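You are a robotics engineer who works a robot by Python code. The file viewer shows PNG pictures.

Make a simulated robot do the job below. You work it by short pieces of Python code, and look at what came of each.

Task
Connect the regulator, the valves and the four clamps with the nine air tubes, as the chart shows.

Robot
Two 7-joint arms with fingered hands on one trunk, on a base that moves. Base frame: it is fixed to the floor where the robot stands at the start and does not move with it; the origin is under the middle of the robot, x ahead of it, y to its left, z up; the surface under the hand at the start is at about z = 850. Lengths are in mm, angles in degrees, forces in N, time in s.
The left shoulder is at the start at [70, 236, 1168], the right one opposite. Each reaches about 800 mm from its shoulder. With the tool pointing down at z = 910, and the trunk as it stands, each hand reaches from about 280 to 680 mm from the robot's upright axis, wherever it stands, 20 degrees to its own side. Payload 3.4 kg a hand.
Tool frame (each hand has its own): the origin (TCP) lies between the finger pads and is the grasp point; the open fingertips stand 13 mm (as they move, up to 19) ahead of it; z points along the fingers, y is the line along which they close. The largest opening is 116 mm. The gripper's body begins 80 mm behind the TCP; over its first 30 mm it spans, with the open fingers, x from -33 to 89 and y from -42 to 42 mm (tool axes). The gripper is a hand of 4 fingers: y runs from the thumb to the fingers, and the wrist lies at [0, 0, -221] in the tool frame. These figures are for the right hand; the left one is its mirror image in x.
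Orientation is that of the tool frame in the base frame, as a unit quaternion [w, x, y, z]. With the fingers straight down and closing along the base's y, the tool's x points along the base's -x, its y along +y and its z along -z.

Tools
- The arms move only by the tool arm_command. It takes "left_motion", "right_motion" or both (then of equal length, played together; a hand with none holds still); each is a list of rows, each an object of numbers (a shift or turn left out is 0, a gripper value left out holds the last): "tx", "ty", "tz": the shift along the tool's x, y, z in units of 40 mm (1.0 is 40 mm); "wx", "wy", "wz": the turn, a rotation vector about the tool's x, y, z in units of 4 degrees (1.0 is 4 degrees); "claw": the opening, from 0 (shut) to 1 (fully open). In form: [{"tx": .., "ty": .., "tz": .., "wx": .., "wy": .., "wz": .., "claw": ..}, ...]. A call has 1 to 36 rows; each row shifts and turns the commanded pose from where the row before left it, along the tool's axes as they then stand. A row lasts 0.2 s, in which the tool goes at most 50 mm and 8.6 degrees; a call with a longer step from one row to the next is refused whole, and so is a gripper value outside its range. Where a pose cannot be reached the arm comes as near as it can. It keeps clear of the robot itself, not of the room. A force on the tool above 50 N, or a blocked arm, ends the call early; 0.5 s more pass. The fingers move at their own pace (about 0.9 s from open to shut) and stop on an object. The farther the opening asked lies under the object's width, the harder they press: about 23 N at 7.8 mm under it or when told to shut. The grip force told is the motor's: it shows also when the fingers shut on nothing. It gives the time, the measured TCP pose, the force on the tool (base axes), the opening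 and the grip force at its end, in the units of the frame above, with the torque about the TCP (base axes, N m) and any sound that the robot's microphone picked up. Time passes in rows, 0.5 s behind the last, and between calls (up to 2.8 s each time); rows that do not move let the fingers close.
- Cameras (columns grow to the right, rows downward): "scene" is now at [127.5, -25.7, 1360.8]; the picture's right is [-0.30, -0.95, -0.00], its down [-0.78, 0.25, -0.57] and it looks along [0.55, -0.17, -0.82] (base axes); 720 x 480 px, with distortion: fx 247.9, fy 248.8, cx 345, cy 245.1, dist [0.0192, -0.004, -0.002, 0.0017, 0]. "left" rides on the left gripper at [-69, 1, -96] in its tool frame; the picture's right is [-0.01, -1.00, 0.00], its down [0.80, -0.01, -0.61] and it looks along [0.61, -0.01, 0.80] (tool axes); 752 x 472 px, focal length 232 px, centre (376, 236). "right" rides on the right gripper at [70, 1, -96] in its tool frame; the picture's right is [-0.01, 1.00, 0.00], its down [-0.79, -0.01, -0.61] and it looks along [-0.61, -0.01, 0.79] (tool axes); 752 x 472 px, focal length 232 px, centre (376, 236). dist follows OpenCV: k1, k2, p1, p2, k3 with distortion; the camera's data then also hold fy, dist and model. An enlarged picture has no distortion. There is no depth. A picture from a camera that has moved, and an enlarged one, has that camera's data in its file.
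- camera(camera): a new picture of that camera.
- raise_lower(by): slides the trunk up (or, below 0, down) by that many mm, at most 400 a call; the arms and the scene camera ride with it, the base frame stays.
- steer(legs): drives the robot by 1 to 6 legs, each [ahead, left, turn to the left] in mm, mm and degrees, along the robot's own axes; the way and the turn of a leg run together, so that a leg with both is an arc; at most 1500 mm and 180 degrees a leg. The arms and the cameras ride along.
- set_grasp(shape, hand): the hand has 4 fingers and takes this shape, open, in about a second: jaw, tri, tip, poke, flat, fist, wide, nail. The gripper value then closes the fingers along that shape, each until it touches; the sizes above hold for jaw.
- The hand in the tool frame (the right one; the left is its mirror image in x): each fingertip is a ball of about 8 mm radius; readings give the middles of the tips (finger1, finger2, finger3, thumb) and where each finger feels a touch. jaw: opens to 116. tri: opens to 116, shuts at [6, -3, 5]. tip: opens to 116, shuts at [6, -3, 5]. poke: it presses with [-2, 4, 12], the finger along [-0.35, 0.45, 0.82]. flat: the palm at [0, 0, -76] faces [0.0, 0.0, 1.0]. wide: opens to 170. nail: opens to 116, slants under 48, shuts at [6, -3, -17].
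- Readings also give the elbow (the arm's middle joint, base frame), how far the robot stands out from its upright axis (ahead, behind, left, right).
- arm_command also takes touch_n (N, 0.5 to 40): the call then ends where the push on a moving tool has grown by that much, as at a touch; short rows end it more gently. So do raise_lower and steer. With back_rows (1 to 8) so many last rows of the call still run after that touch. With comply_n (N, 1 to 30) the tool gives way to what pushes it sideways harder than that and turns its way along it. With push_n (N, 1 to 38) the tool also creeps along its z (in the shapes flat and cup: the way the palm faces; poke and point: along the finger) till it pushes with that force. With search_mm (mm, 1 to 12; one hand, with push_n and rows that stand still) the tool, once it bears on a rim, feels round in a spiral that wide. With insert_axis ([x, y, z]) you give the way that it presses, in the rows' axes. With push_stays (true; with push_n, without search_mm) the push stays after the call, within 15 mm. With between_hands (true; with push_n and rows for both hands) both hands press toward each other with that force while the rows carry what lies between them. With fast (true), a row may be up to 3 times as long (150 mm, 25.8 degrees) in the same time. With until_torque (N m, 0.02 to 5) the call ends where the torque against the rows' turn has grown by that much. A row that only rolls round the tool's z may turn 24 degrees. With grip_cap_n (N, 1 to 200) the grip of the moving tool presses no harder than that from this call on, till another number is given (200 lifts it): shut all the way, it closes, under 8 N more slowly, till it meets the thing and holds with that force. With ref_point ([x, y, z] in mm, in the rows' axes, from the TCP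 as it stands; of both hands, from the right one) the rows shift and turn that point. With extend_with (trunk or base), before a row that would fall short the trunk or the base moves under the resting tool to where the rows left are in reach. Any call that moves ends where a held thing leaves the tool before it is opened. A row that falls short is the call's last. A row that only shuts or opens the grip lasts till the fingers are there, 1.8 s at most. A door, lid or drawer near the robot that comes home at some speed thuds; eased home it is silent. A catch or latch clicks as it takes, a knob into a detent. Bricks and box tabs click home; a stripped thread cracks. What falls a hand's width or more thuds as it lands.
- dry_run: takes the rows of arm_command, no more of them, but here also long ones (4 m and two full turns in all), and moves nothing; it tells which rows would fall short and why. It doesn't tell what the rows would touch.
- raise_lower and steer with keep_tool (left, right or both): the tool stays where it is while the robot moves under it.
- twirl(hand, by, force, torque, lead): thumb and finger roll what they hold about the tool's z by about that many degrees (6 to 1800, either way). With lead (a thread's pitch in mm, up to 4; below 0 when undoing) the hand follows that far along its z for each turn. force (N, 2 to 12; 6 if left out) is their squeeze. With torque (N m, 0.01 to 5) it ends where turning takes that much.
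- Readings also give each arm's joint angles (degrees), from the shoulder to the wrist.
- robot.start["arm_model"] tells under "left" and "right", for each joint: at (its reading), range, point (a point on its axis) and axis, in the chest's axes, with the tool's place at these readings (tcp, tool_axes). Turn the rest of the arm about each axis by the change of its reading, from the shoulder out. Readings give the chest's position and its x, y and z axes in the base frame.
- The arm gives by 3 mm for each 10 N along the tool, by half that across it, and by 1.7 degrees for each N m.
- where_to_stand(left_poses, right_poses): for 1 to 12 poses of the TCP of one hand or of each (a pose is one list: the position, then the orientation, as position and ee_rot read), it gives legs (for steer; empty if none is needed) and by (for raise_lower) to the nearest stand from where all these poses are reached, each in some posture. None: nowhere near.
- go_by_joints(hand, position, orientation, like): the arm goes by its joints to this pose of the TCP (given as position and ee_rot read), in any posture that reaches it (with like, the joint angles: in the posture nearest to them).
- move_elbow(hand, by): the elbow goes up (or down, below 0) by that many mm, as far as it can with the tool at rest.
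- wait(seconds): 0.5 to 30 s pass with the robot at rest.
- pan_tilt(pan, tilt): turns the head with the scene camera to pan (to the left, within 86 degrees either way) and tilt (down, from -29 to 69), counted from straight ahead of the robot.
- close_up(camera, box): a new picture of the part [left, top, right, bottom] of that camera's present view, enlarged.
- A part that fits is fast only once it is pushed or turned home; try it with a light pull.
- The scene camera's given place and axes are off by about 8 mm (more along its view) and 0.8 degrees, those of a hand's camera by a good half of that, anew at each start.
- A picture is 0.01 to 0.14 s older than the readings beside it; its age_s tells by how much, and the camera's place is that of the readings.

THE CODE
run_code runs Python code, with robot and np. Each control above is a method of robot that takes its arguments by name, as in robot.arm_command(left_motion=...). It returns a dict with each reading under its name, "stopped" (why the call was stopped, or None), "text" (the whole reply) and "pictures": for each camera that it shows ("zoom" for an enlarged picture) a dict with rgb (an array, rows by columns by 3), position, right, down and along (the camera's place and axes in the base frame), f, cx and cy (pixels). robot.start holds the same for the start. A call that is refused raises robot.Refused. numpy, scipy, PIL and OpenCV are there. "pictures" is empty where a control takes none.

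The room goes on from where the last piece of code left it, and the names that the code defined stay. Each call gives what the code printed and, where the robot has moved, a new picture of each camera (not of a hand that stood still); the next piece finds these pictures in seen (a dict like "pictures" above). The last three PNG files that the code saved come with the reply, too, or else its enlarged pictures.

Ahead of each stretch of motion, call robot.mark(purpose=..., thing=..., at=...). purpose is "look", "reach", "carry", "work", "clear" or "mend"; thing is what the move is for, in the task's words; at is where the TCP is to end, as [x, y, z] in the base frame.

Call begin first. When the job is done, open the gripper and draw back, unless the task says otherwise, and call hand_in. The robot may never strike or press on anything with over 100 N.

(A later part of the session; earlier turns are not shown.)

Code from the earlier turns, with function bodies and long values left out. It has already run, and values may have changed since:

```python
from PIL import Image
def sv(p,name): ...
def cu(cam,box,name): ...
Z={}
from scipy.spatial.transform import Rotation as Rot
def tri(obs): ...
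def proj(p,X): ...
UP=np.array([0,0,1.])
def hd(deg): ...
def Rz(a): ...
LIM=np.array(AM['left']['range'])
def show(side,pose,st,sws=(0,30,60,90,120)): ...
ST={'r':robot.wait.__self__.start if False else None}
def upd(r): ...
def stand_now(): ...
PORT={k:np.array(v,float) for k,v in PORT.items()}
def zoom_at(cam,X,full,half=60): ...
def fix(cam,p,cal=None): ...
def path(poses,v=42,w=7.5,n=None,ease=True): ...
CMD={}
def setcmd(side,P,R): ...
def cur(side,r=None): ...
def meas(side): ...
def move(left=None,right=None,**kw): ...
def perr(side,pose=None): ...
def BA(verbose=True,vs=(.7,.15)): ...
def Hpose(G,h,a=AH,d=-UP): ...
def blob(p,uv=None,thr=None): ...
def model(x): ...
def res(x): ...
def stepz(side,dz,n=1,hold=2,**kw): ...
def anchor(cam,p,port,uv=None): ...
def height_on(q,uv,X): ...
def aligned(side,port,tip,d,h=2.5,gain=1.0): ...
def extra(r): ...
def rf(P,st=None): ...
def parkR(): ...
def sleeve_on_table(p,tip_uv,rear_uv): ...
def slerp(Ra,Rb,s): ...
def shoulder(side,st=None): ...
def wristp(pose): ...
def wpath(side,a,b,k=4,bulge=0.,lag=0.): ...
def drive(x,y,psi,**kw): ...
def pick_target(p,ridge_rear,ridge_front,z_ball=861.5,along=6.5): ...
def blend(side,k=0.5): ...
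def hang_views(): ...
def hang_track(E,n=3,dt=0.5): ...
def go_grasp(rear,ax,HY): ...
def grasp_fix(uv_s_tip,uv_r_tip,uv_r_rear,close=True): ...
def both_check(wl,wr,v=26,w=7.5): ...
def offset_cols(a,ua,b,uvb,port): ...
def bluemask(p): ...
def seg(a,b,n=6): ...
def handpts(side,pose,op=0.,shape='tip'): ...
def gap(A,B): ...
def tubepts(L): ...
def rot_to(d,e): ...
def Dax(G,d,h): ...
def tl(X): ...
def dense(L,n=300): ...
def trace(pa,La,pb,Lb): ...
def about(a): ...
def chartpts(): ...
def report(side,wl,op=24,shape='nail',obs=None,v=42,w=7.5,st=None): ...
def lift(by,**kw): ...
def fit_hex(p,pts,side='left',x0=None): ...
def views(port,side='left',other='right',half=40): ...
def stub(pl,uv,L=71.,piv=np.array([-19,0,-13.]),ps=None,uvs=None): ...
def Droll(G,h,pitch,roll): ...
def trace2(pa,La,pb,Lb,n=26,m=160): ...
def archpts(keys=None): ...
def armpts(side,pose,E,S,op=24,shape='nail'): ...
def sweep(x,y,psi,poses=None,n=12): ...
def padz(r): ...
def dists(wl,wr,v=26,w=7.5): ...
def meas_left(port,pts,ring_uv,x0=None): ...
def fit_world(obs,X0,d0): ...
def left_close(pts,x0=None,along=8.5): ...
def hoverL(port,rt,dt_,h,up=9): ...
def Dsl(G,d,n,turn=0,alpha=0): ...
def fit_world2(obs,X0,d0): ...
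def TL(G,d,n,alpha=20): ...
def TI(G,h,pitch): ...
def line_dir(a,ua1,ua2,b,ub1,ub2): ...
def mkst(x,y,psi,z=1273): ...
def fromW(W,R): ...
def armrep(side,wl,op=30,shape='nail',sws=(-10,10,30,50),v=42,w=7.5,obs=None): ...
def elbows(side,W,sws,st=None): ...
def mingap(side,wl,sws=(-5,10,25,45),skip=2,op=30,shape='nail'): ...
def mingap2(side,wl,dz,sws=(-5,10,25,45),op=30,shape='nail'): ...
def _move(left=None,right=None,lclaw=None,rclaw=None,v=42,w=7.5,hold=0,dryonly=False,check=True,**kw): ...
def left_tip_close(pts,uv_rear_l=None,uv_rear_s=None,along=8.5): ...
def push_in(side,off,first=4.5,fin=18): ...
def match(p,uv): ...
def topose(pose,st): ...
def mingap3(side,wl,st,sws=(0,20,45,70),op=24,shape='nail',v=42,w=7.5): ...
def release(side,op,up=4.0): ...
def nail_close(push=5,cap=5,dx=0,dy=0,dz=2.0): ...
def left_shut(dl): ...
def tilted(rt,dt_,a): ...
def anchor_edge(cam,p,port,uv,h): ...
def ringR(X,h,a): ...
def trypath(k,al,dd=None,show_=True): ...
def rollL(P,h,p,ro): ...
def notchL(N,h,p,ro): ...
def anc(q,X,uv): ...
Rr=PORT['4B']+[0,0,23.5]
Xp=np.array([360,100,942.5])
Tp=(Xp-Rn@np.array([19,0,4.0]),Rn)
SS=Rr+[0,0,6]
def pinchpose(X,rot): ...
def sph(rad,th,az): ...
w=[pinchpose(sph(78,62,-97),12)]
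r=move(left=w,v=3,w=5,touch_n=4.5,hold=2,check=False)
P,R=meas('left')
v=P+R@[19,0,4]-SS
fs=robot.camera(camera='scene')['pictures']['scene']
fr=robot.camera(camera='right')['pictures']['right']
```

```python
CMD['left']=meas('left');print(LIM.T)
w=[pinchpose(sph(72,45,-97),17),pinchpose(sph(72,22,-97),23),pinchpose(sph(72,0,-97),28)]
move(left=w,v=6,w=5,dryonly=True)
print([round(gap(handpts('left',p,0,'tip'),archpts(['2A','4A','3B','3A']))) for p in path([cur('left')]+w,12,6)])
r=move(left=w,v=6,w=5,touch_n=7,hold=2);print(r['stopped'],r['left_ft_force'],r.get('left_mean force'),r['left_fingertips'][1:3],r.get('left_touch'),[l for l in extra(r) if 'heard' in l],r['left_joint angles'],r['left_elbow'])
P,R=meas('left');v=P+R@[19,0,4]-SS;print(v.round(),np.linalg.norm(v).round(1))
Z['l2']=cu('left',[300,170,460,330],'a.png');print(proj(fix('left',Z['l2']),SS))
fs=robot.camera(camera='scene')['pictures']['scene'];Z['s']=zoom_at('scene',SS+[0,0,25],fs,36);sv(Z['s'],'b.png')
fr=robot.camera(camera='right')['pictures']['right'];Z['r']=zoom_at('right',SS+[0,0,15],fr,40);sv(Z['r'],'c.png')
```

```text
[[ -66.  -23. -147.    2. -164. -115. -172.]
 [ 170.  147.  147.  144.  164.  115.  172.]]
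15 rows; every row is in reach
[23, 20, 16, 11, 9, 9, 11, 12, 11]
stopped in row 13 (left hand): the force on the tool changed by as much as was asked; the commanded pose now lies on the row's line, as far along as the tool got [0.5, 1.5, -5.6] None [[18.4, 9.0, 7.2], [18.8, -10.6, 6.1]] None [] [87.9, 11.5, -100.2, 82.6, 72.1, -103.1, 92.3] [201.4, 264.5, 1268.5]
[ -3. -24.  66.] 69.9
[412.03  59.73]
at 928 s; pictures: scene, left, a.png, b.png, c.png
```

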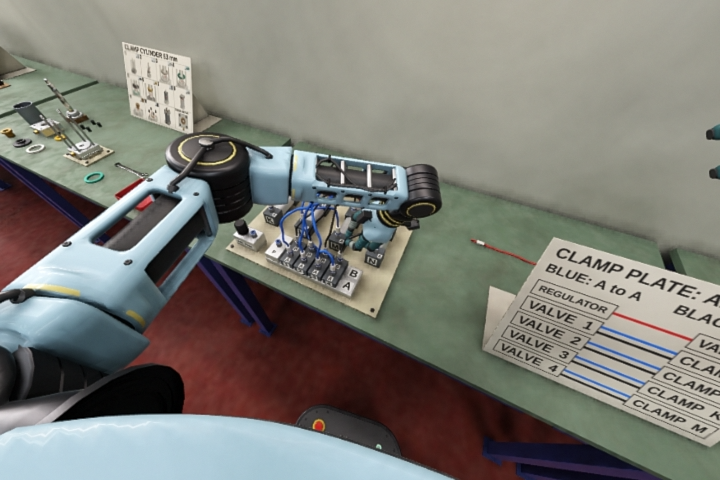

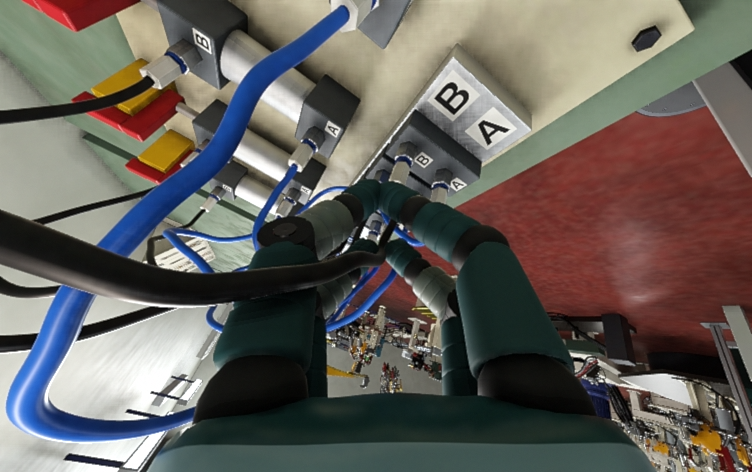

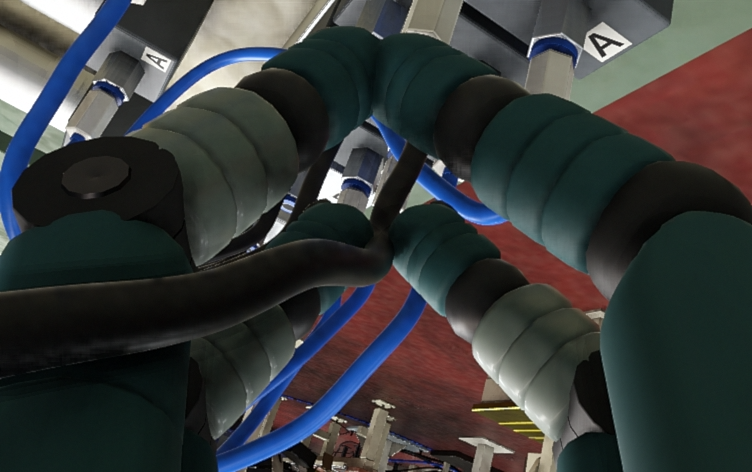

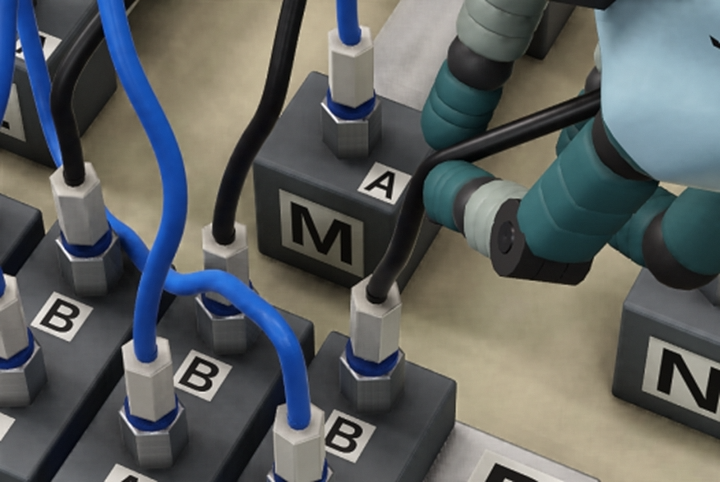

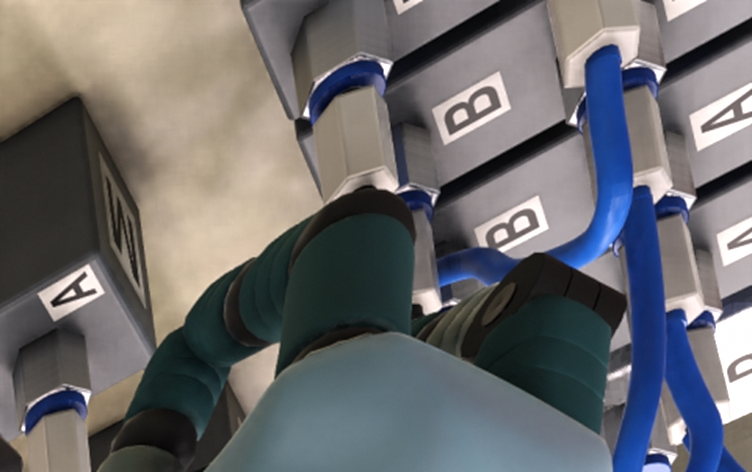

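```python
CMD['left']=meas('left')
w=[pinchpose(sph(68.5,0,-97),27),pinchpose(sph(68,20,105),29)]
print([{k:round(gap(handpts('left',p,0,'tip'),archpts([k]))) for k in ('2A','3B','3A')} for p in path([cur('left')]+w,12,6)])
r=move(left=w,v=6,w=5,touch_n=5,hold=2);print(r['stopped'],r['left_ft_force'],r.get('left_mean force'),r['left_fingertips'][1:3],r.get('left_touch'),[l for l in extra(r) if 'heard' in l],r['left_joint angles'],r['left_elbow'])
P,R=meas('left');v=P+R@[19,0,4]-SS;print(v.round(),np.linalg.norm(v).round(1))
fs=robot.camera(camera='scene')['pictures']['scene'];Z['s']=zoom_at('scene',SS+[0,0,25],fs,36);sv(Z['s'],'b.png')
fr=robot.camera(camera='right')['pictures']['right'];Z['r']=zoom_at('right',SS+[0,0,15],fr,40);sv(Z['r'],'c.png')
```

```text
[{'2A': 10, '3B': 40, '3A': 60}, {'2A': 10, '3B': 35, '3A': 56}, {'2A': 11, '3B': 26, '3A': 48}, {'2A': 13, '3B': 18, '3A': 40}, {'2A': 12, '3B': 12, '3A': 31}, {'2A': 14, '3B': 8, '3A': 22}, {'2A': 16, '3B': 7, '3A': 18}]
None [1.1, -3.4, -6.8] [0.52, -3.16, -6.24] [[19.5, 8.5, 6.0], [18.8, -10.6, 6.1]] None [] [89.7, 16.1, -104.5, 85.3, 73.1, -103.6, 91.3] [201.3, 287.4, 1277.2]
[-4. 22. 65.] 68.9
at 934 s; pictures: scene, left, b.png, c.png
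```

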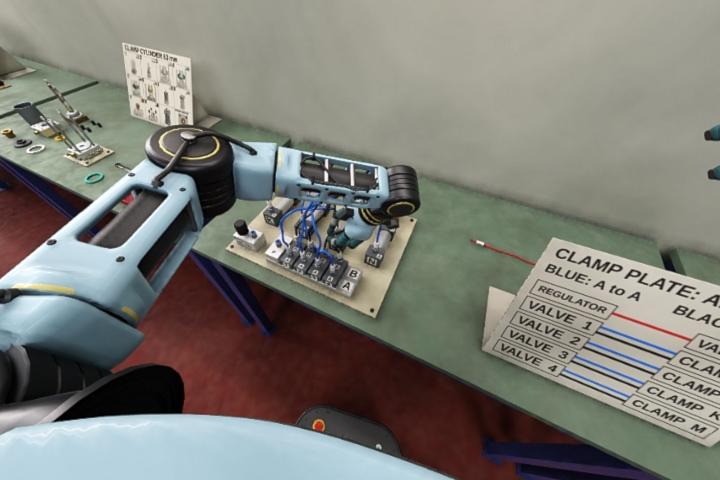

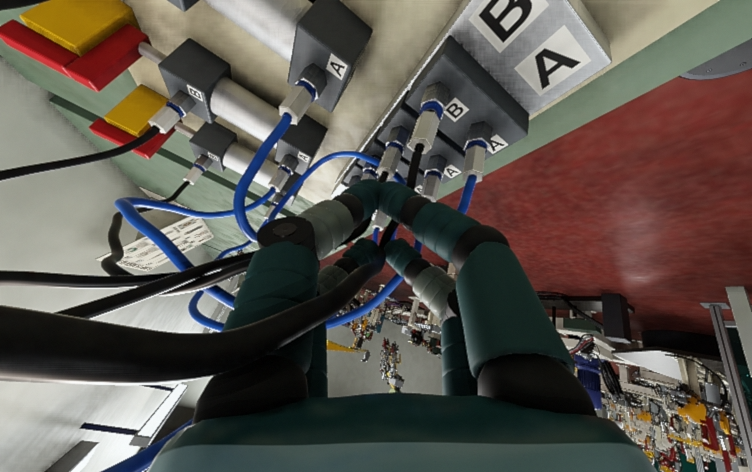

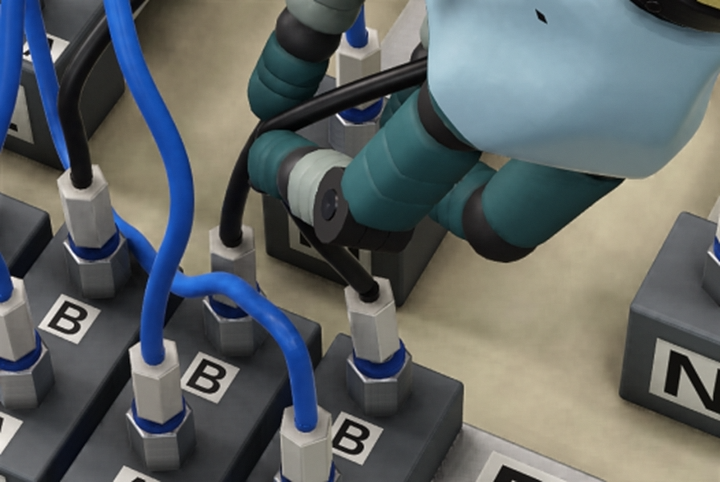

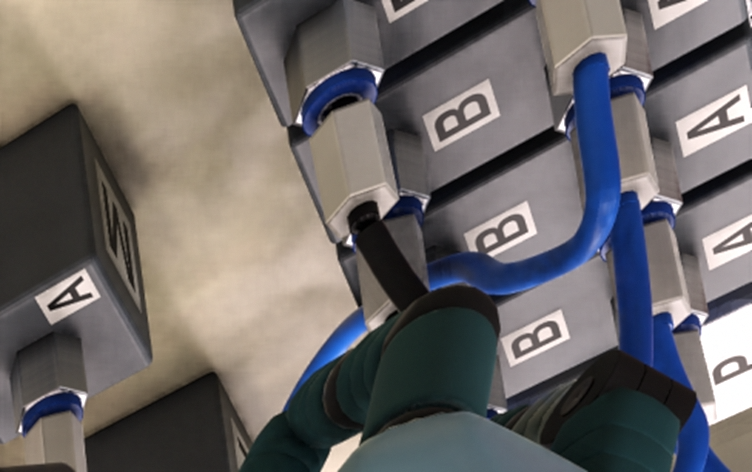

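```python
CMD['left']=meas('left')
w=[pinchpose(sph(65,8,105),28),pinchpose(sph(65,10,-97),26)]
r=move(left=w,v=8,w=5,hold=2,check=False);print(r['stopped'],r['left_ft_force'],r.get('left_mean force'),[l for l in extra(r) if 'heard' in l])
fs=robot.camera(camera='scene')['pictures']['scene'];Z['s']=zoom_at('scene',SS+[0,0,25],fs,36);sv(Z['s'],'b.png')
fr=robot.camera(camera='right')['pictures']['right'];Z['r']=zoom_at('right',SS+[0,0,15],fr,40);sv(Z['r'],'c.png')
fl=robot.camera(camera='left')['pictures']['left'];Z['l']=zoom_at('left',PORT['4B']+[-20,0,10],fl,60);sv(Z['l'],'a.png')
```

```text
None [0.3, -0.3, -0.9] [-0.49, 0.12, -0.24] []
at 939 s; pictures: scene, left, b.png, c.png, a.png
```

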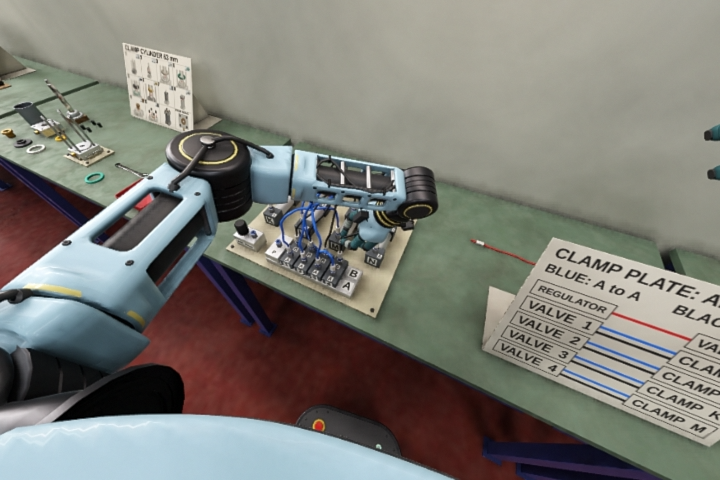

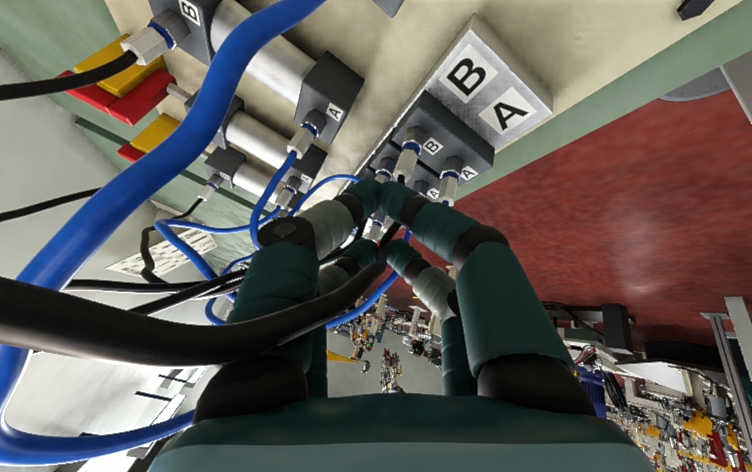

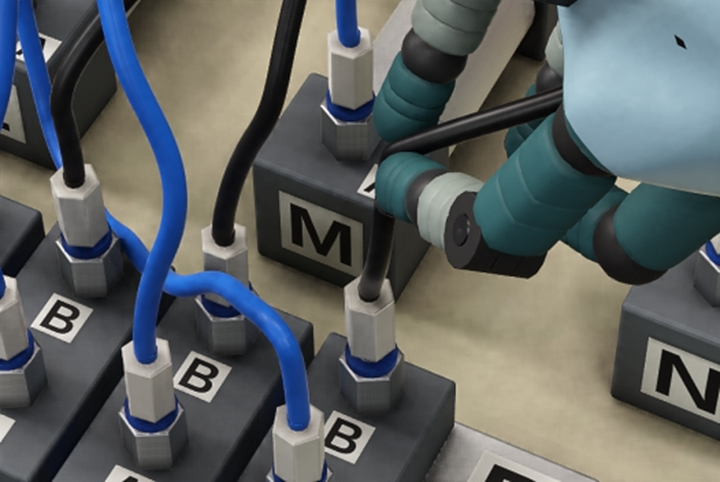

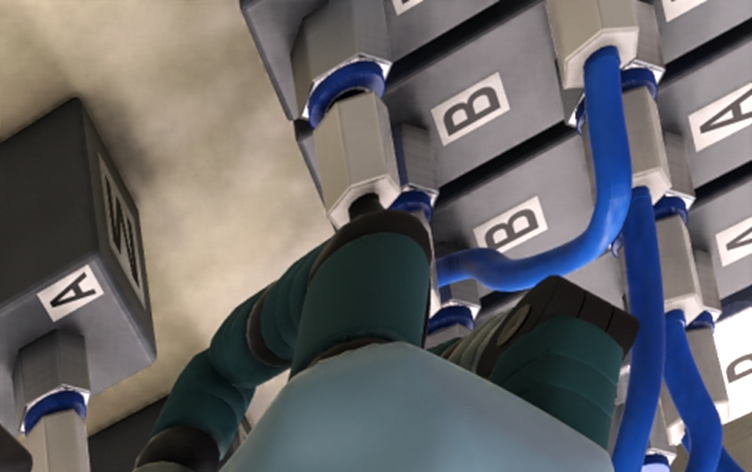

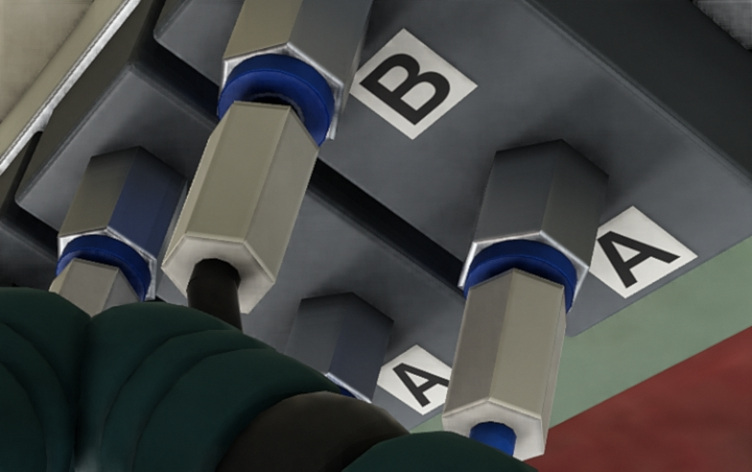

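```python
q=anc(fix('left',Z['l']),PORT['4A']+[0,0,23.5],(495,428))
im=Image.fromarray(q['rgb']);from PIL import ImageDraw
dr=ImageDraw.Draw(im)
for k in ('4A','4B'):
    for hh,rad,col in ((0,7.45,'red'),(23.5,6.9,'lime'),(1.5,6.9,'yellow')):
        pts=[tuple(proj(q,PORT[k]+[0,0,hh]+rad*hd(a_))) for a_ in range(0,361,10)];dr.line(pts,fill=col,width=1)
im.save('a.png');print(height_on(q,(220,272),PORT['4B']))
```

```text
shift [0.4 0.4 0.2]
[ 0.5  0.1 27.2]
at 939 s; pictures: a.png
```

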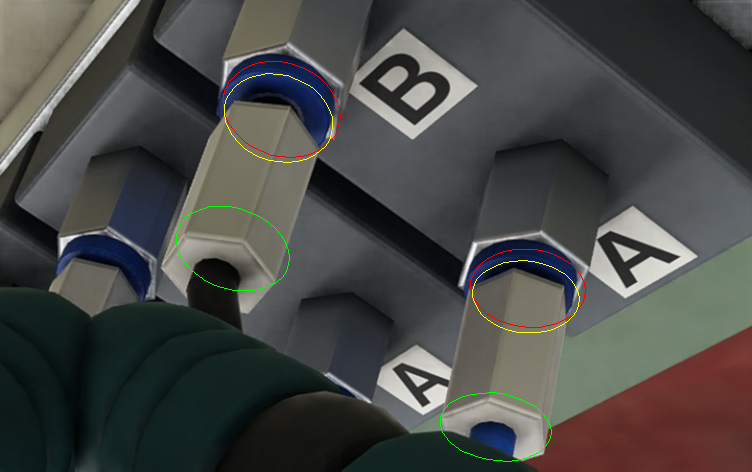

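```python
blend('left',0.9)
Tq=pinchpose(PORT['4B']+[0,0,18],29);show('left',Tq,stand_now(),(45,70,95))
print([{k:round(gap(handpts('left',p,22,'tip'),archpts([k]))) for k in ('2A','4A','3B','3A')} for p in path([cur('left'),Tq],20,6)])
robot.mark(purpose='mend',thing='black tube end in valve 4 port B: push it home again',at=[float(x) for x in Tq[0].round()])
r=upd(robot.arm_command(left_motion=[{"claw":23/116},{"tz":0}]))
fs=robot.camera(camera='scene')['pictures']['scene'];Z['s0']=zoom_at('scene',SS+[0,0,25],fs,36);sv(Z['s0'],'c.png')
r=move(left=[pinchpose(PORT['4B']+[0,-2,55],28),Tq],v=12,w=5,hold=1,touch_n=4);print(r['stopped'],r['left_ft_force']);perr('left')
Z['l']=cu('left',[336,210,426,300],'a.png')
fs=robot.camera(camera='scene')['pictures']['scene'];Z['s']=zoom_at('scene',SS+[0,0,15],fs,36);sv(Z['s'],'b.png')
```

```text
70 [  62.    9.  -82.   72.   41. -111.   81.] E [ 178.  251. 1162.] clr 226
    70 [  62.    9.  -82.   72. -139.  111.  -99.] E [ 178.  251. 1162.] clr 226
    95 [  78.    8. -104.   72.   64. -100.   90.] E [ 200.  249. 1221.] clr 226
    95 [  78.    8. -104.   72. -116.  100.  -90.] E [ 200.  249. 1221.] clr 226
[{'2A': 9, '4A': 36, '3B': 23, '3A': 51}, {'2A': 11, '4A': 29, '3B': 22, '3A': 50}, {'2A': 14, '4A': 20, '3B': 22, '3A': 48}, {'2A': 18, '4A': 17, '3B': 22, '3A': 48}, {'2A': 19, '4A': 15, '3B': 24, '3A': 48}, {'2A': 19, '4A': 15, '3B': 25, '3A': 48}]
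None [-0.4, -0.6, 0.2]
  err left [-0.1  1.4 -1.3] [ 0.3 -0.  -0. ]
at 945 s; pictures: scene, left, c.png, a.png, b.png
```

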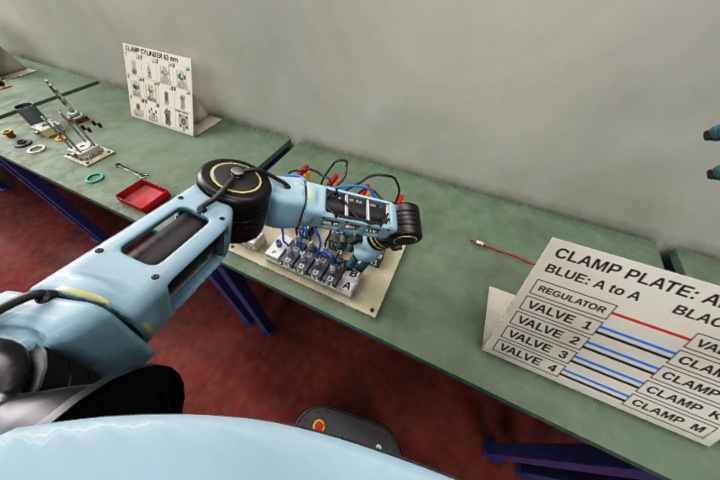

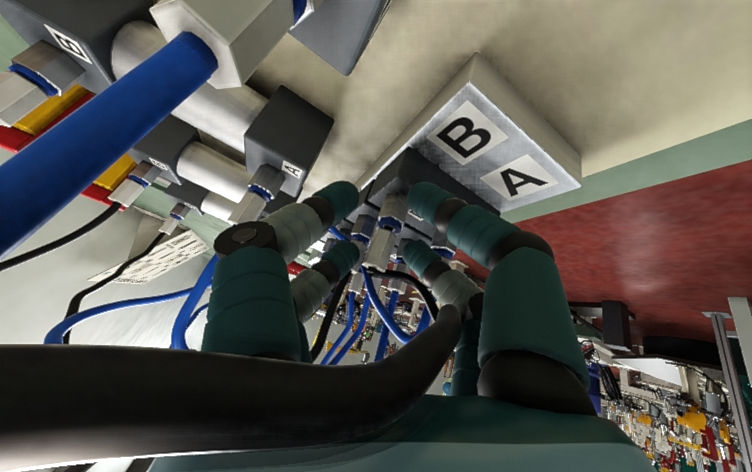

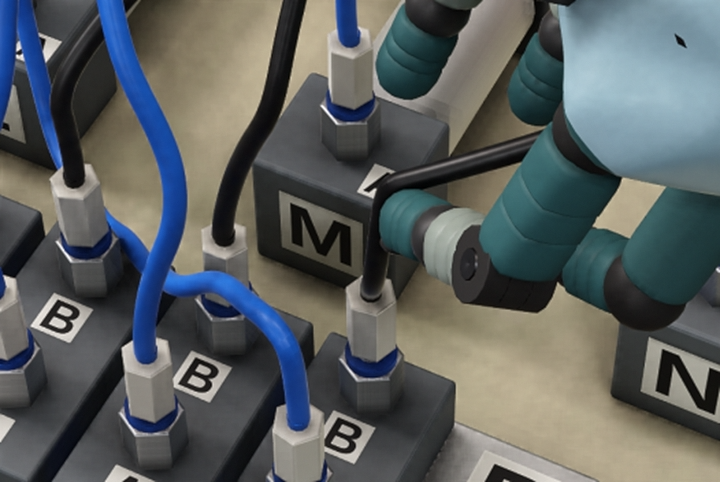

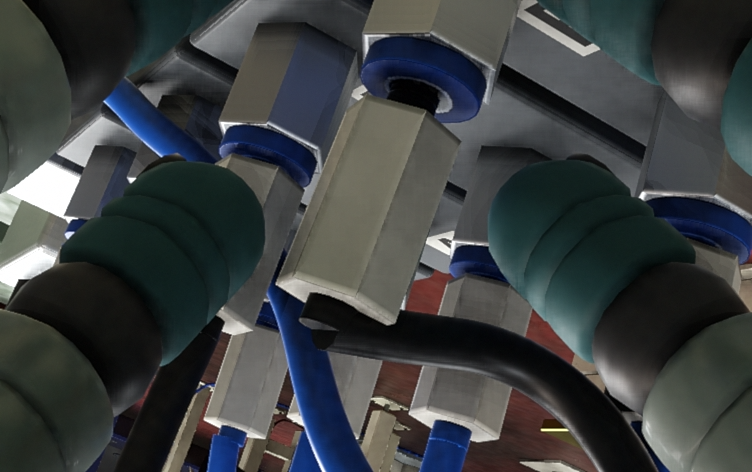

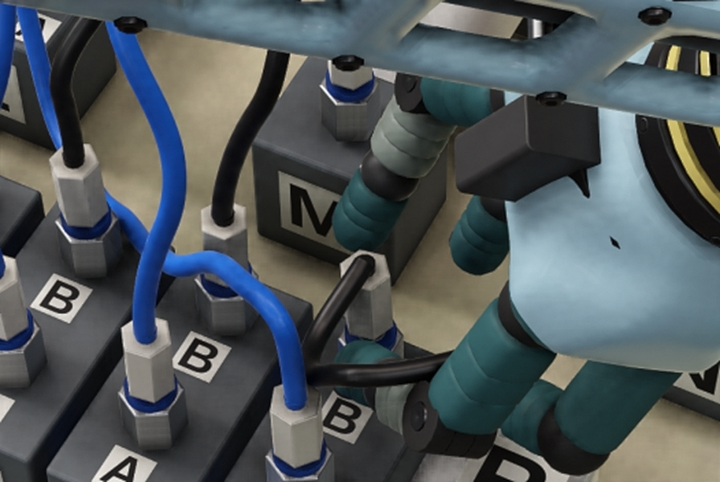

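```python
blend('left',0.9)
r=upd(robot.arm_command(left_motion=[{"claw":0.0},{"tz":0}],grip_cap_n=200));print(r['left_grip_force'],r['left_ft_force'],r.get('left_touch'))
P,R=cur('left');z0=r['left_position'][2]
r=move(left=[(P+[0,0,-11],R)],v=2.5,touch_n=17,check=False);print(r['stopped'],r['left_ft_force'],'down',round(z0-r['left_position'][2],1),r.get('left_touch'),[l for l in extra(r) if 'heard' in l])
Z['l']=cu('left',[336,200,426,290],'a.png')
```

```text
22.6 [-1.6, -2.7, -0.9] [None, [18.8, 7.2, 2.0], [17.7, -6.9, 5.0], None]
None [-1.7, -0.6, 15.3] down 2.7 [None, [19.2, 7.4, 1.9], [18.3, -6.6, 5.1], None] []
at 949 s; pictures: scene, left, a.png
```

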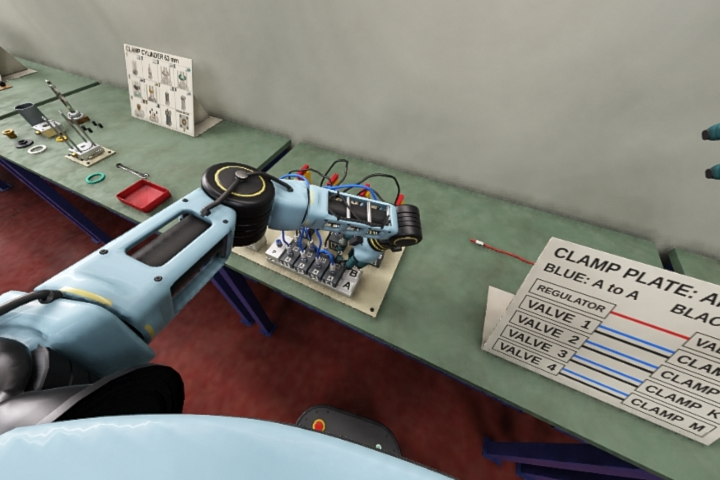

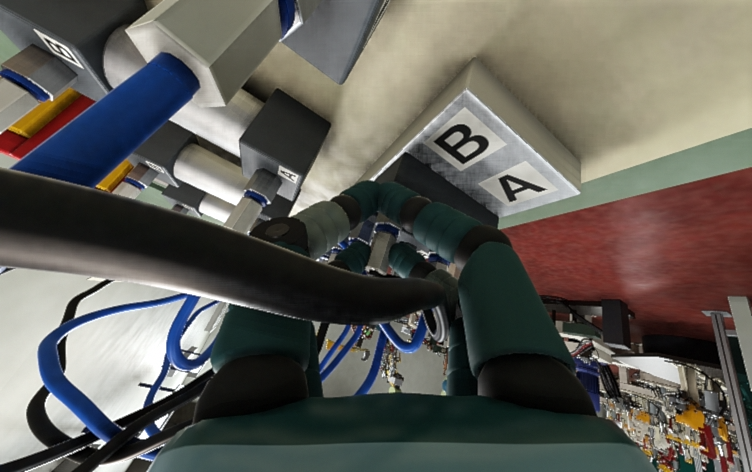

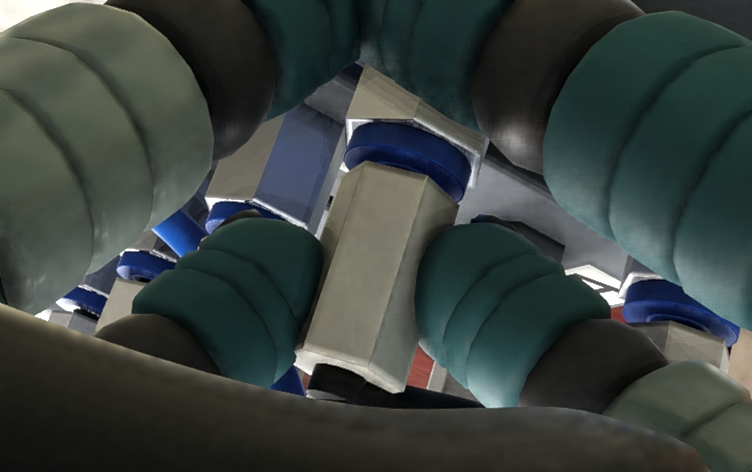

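```python
P,R=cur('left');z0=ST['r']['left_position'][2]
r=move(left=[(P+[0,0,-2.5],R)],v=2.5,touch_n=5,check=False);print(r['stopped'],r['left_ft_force'],'down',round(z0-r['left_position'][2],1),r.get('left_touch'),[l for l in extra(r) if 'heard' in l])
r=release('left',26,up=9);print(r['left_position'],r['left_ft_force'])
Z['l']=cu('left',[336,200,426,290],'a.png');q=fix('left',Z['l'])
im=Image.fromarray(q['rgb']);dr=ImageDraw.Draw(im)
for hh,rad,col in ((0,7.45,'red'),(23.5,6.9,'lime'),(1.5,6.9,'yellow')):
    dr.line([tuple(proj(q,PORT['4B']+[0,0,hh]+rad*hd(a_))) for a_ in range(0,361,10)],fill=col,width=1)
im.save('b.png')
fs=robot.camera(camera='scene')['pictures']['scene'];Z['s']=zoom_at('scene',SS+[0,0,15],fs,36);sv(Z['s'],'c.png')
```

```text
None [-2.9, -0.1, 18.5] down 2.7 [None, [18.3, 8.3, 1.3], [17.9, -4.7, 4.5], None] []
[371.6, 129.4, 933.9] [-1.5, -0.6, 1.5]
at 951 s; pictures: scene, left, a.png, b.png, c.png
```

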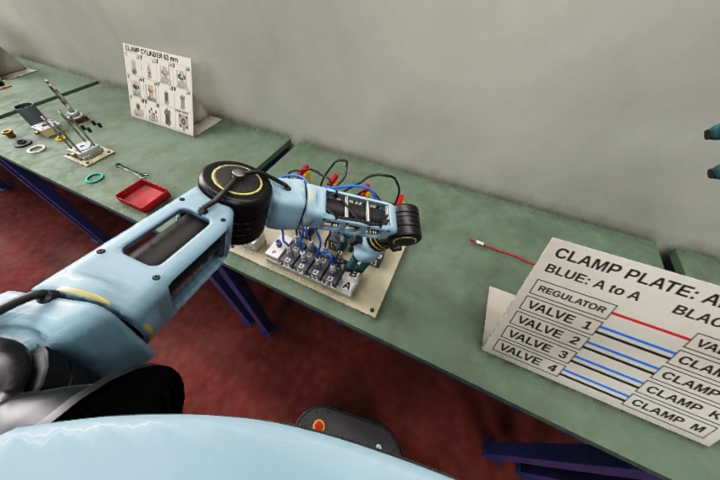

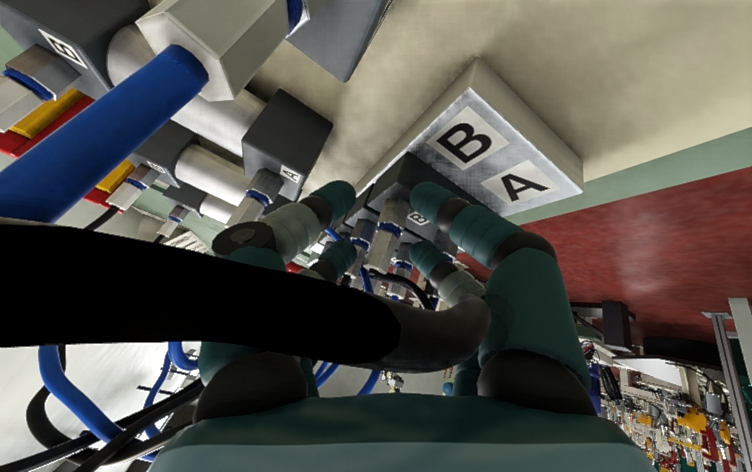

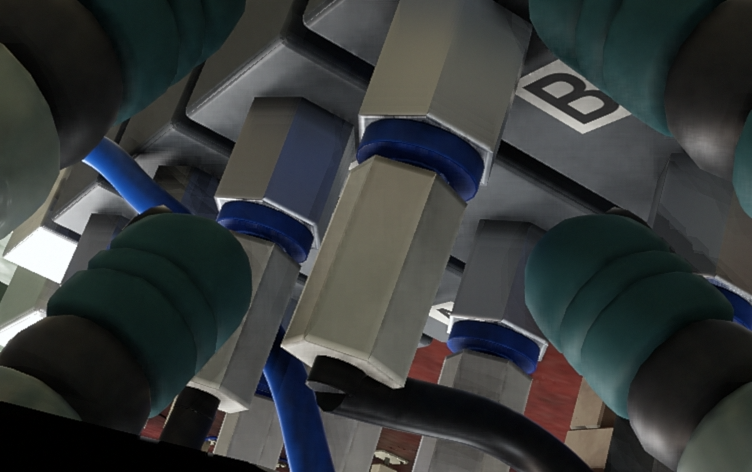

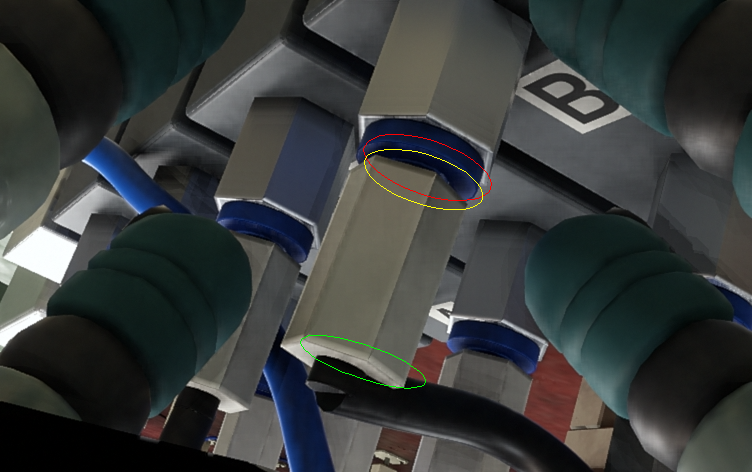

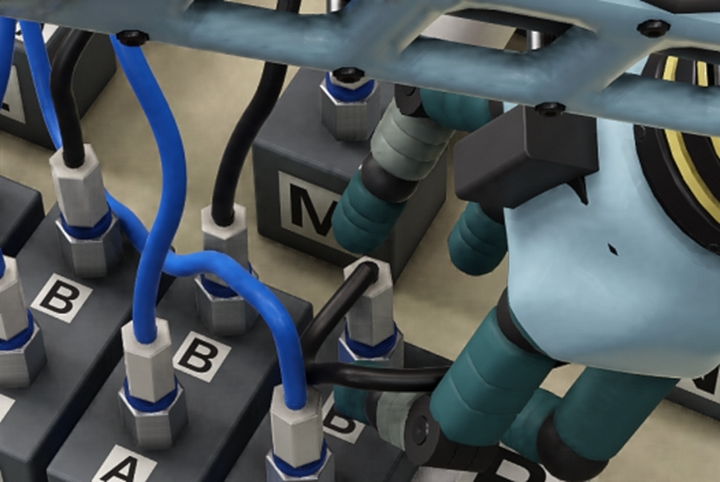

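```python
blend('left',0.9)
robot.mark(purpose='mend',thing='black tube at valve 4 port B: lever it upright',at=[380,130,990])
w=[pinchpose([363,143,962],29),pinchpose([366,143,978],28),pinchpose([371,144,990],27)]
r=move(left=w,v=5,w=5,lclaw=[(0.0,24),(0.4,18),(0.6,12),(0.8,9)],hold=1,touch_n=5,grip_cap_n=12);print(r['stopped'],r['left_position'],r['left_ft_force'],r['left_grip_width'],r.get('left_touch'),[l for l in extra(r) if 'heard' in l])
Z['l']=cu('left',[300,130,480,330],'a.png')
fs=robot.camera(camera='scene')['pictures']['scene'];Z['s']=zoom_at('scene',SS+[0,0,15],fs,36);sv(Z['s'],'b.png')
fr=robot.camera(camera='right')['pictures']['right'];Z['r']=zoom_at('right',SS+[0,0,15],fr,40);sv(Z['r'],'c.png')
```

```text
stopped in row 13 (left hand): the held thing left the tool; the commanded pose is now the measured one [379.0, 125.8, 980.1] [0.4, 0.0, -1.1] 7.4 None []
at 954 s; pictures: scene, left, a.png, b.png, c.png
```

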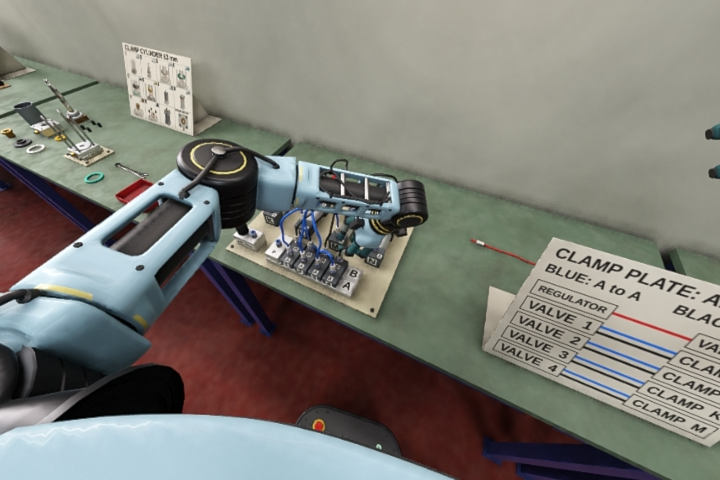

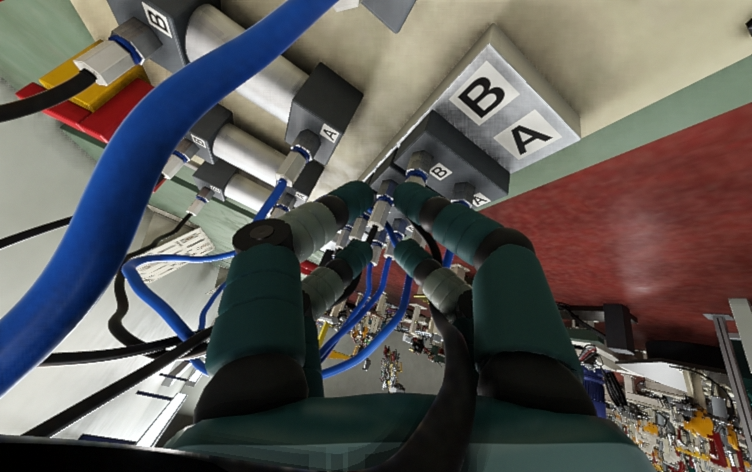

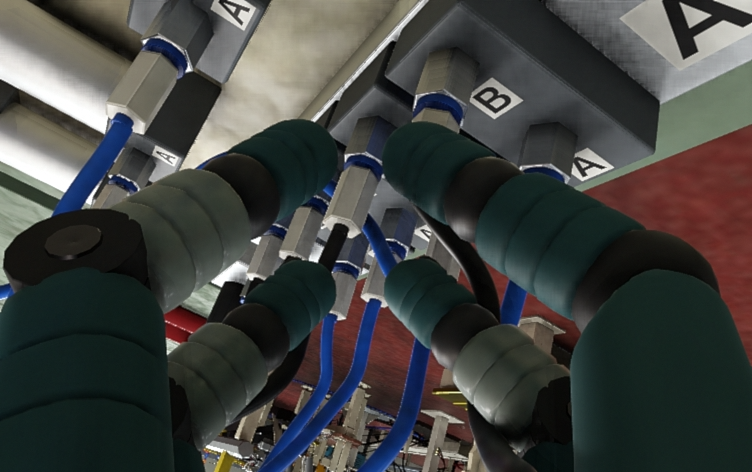

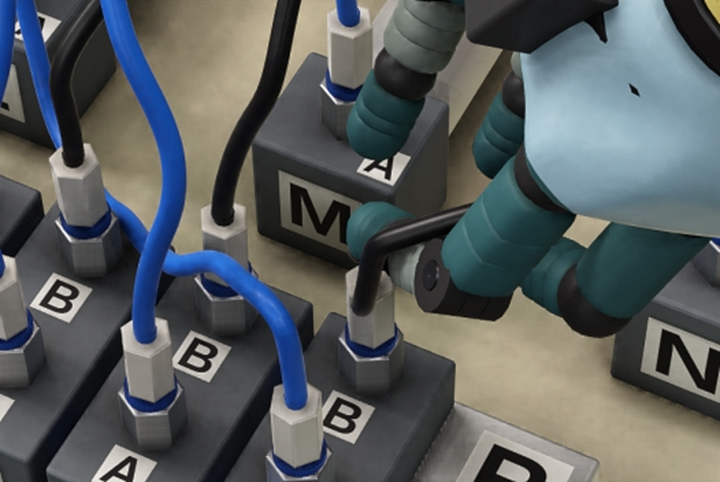

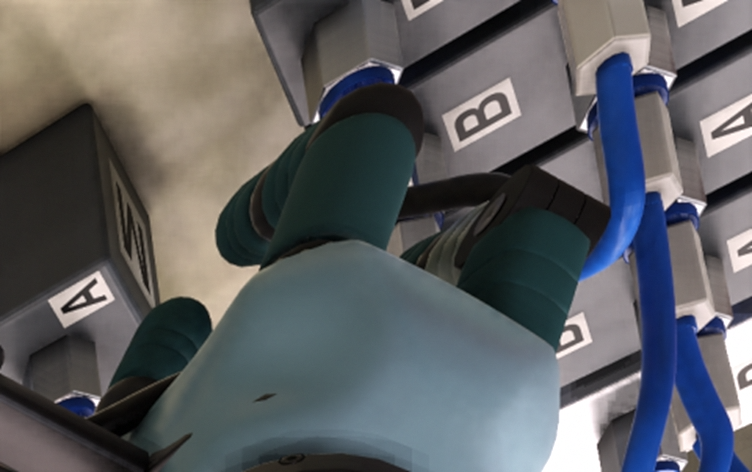

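```python
qs=anc(fix('scene',Z['s']),PORT['4A']+[0,0,23.5],(298,402));ql=fix('left',Z['l']);fl=fix('left',robot.camera(camera='left')['pictures']['left'])
Ls=[(372,272),(364,290),(360,305),(364,285),(372,258),(385,242),(410,231),(440,222),(470,213)]
P,R=meas('left')
for uv in [(420,210),(445,232),(470,257),(487,285),(492,315),(480,425),(490,445),(510,465)]:
    B=dense(Ls,200);es=[(tri([(ql,*uv),(qs,*bb)])[1][0],i) for i,bb in enumerate(B)];loc=[es[i] for i in range(len(es)) if (i==0 or es[i][0]<es[i-1][0]) and (i==len(es)-1 or es[i][0]<=es[i+1][0]) and es[i][0]<1.5]
    for e,i in loc: Y,_=tri([(ql,*uv),(qs,*B[i])]);print(uv,np.round(B[i]),Y.round(),e,(R.T@(Y-P)).round())
print((P+R@[19,0,-5]).round(),(P+R@[19,-44,-39]).round(),(P+R@[-19,-44,-39]).round(),R.round(2))
Z['s1']=cu('scene',[280,150,430,290],'a.png')
Z['r']=zoom_at('right',[420,100,1020],fr,110);sv(Z['r'],'b.png')
```

```text
shift [0.9 0.8 0.8]
(420, 210) [371. 274.] [361. 143. 958.] 0.04 [ 12. -18.  26.]
(420, 210) [367. 275.] [360. 144. 957.] 0.03 [ 12. -18.  27.]
(445, 232) [364. 292.] [352. 142. 961.] 0.0 [ 16. -25.  22.]
(445, 232) [362. 293.] [352. 142. 961.] 0.05 [ 16. -25.  22.]
(470, 257) [360. 305.] [345. 140. 966.] 0.28 [ 20. -30.  16.]
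(487, 285) [360. 305.] [340. 138. 973.] 0.81 [ 24. -34.   9.]
(492, 315) [360. 304.] [336. 137. 979.] 0.03 [ 27. -35.   2.]
(492, 315) [360. 304.] [336. 137. 979.] 0.04 [ 27. -35.   2.]
(480, 425) [402. 234.] [ 339.  127. 1009.] 0.0 [ 31. -26. -27.]
(480, 425) [429. 225.] [ 343.  122. 1010.] 0.11 [ 26. -25. -31.]
(480, 425) [465. 214.] [ 347.  114. 1012.] 0.1 [ 19. -22. -36.]
(490, 445) [392. 239.] [ 335.  128. 1011.] 0.0 [ 35. -29. -30.]
(490, 445) [424. 227.] [ 340.  122. 1013.] 0.26 [ 29. -26. -34.]
(490, 445) [441. 222.] [ 342.  118. 1014.] 0.25 [ 25. -25. -36.]
(490, 445) [459. 216.] [ 344.  115. 1014.] 0.24 [ 22. -24. -38.]
(510, 465) [375. 255.] [ 328.  130. 1013.] 0.02 [ 41. -34. -31.]
(510, 465) [413. 230.] [ 335.  123. 1016.] 1.34 [ 33. -30. -36.]
(510, 465) [417. 229.] [ 335.  122. 1016.] 1.33 [ 32. -29. -37.]
(510, 465) [420. 228.] [ 336.  121. 1016.] 1.32 [ 31. -29. -37.]
(510, 465) [424. 227.] [ 336.  120. 1016.] 1.31 [ 30. -29. -37.]
(510, 465) [428. 226.] [ 337.  120. 1016.] 1.3 [ 30. -29. -38.]
(510, 465) [431. 225.] [ 337.  119. 1016.] 1.29 [ 29. -28. -38.]
(510, 465) [434. 224.] [ 338.  118. 1016.] 1.28 [ 28. -28. -39.]
(510, 465) [438. 223.] [ 338.  118. 1017.] 1.27 [ 27. -28. -39.]
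(510, 465) [442. 221.] [ 339.  117. 1017.] 1.26 [ 27. -28. -40.]
(510, 465) [446. 220.] [ 339.  116. 1017.] 1.25 [ 26. -27. -40.]
(510, 465) [449. 219.] [ 340.  115. 1017.] 1.24 [ 25. -27. -41.]
(510, 465) [453. 218.] [ 340.  115. 1017.] 1.23 [ 24. -27. -41.]
(510, 465) [457. 217.] [ 341.  114. 1017.] 1.22 [ 24. -27. -41.]
(510, 465) [461. 216.] [ 341.  113. 1017.] 1.21 [ 23. -26. -42.]
(510, 465) [464. 215.] [ 342.  112. 1017.] 1.2 [ 22. -26. -42.]
(510, 465) [468. 214.] [ 342.  112. 1018.] 1.19 [ 21. -26. -43.]
[370. 138. 993.] [ 327.  106. 1008.] [344.  76. 991.] [[-0.44  0.89  0.1 ]
 [ 0.79  0.33  0.53]
 [ 0.44  0.31 -0.85]]
at 954 s; pictures: a.png, b.png
```

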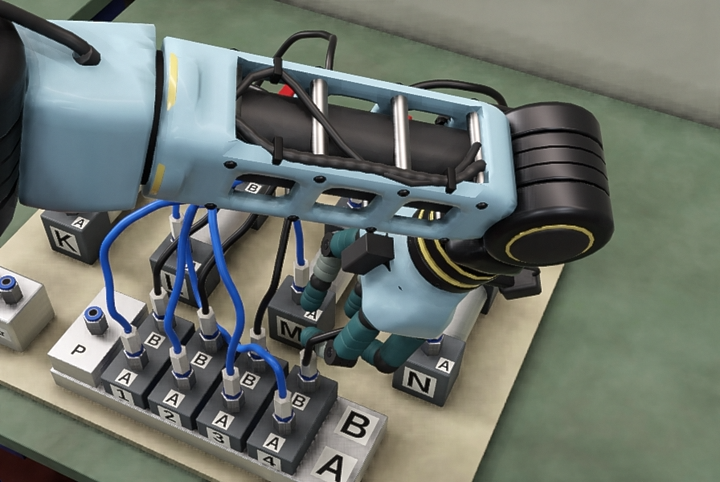

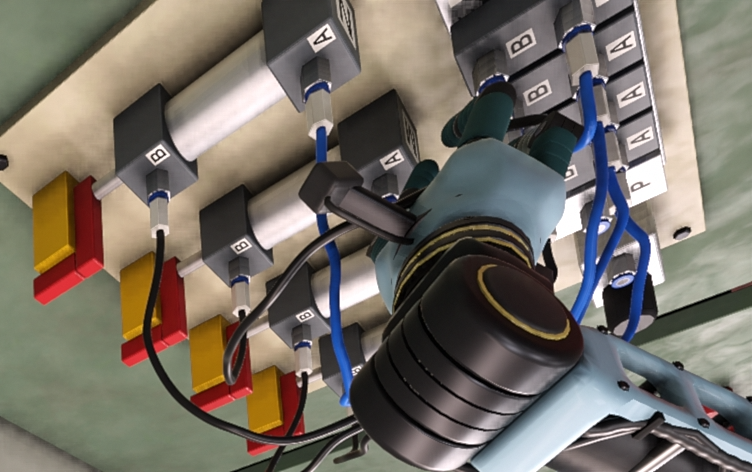

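```python
CMD['left']=meas('left');P,R=cur('left')
def nt(N,yaw): Rn=Rz(yaw)@R;return np.array(N,float)-Rn@np.array([19,0,-5.]),Rn
w=[nt([376,130,1005],-7),nt([390,126,1016],-16)]
print([{k:round(gap(handpts('left',p,0,'tip'),archpts([k]))) for k in ('2A','3B')} for p in path([cur('left')]+w,12,6)])
r=move(left=w,v=6,w=5,lclaw=0,hold=1,touch_n=4);print(r['stopped'],r['left_position'],r['left_ft_force'],r['left_grip_width'],r.get('left_touch'),[l for l in extra(r) if 'heard' in l])
Z['l']=cu('left',[300,130,480,330],'a.png')
fs=robot.camera(camera='scene')['pictures']['scene'];Z['s']=zoom_at('scene',SS+[0,0,15],fs,36);sv(Z['s'],'b.png')
```

```text
[{'2A': 10, '3B': 20}, {'2A': 10, '3B': 23}, {'2A': 6, '3B': 27}, {'2A': 0, '3B': 30}, {'2A': -2, '3B': 31}]
None [395.6, 113.8, 1003.8] [-0.6, 1.3, -5.0] 0.0 None []
at 957 s; pictures: scene, left, a.png, b.png
```

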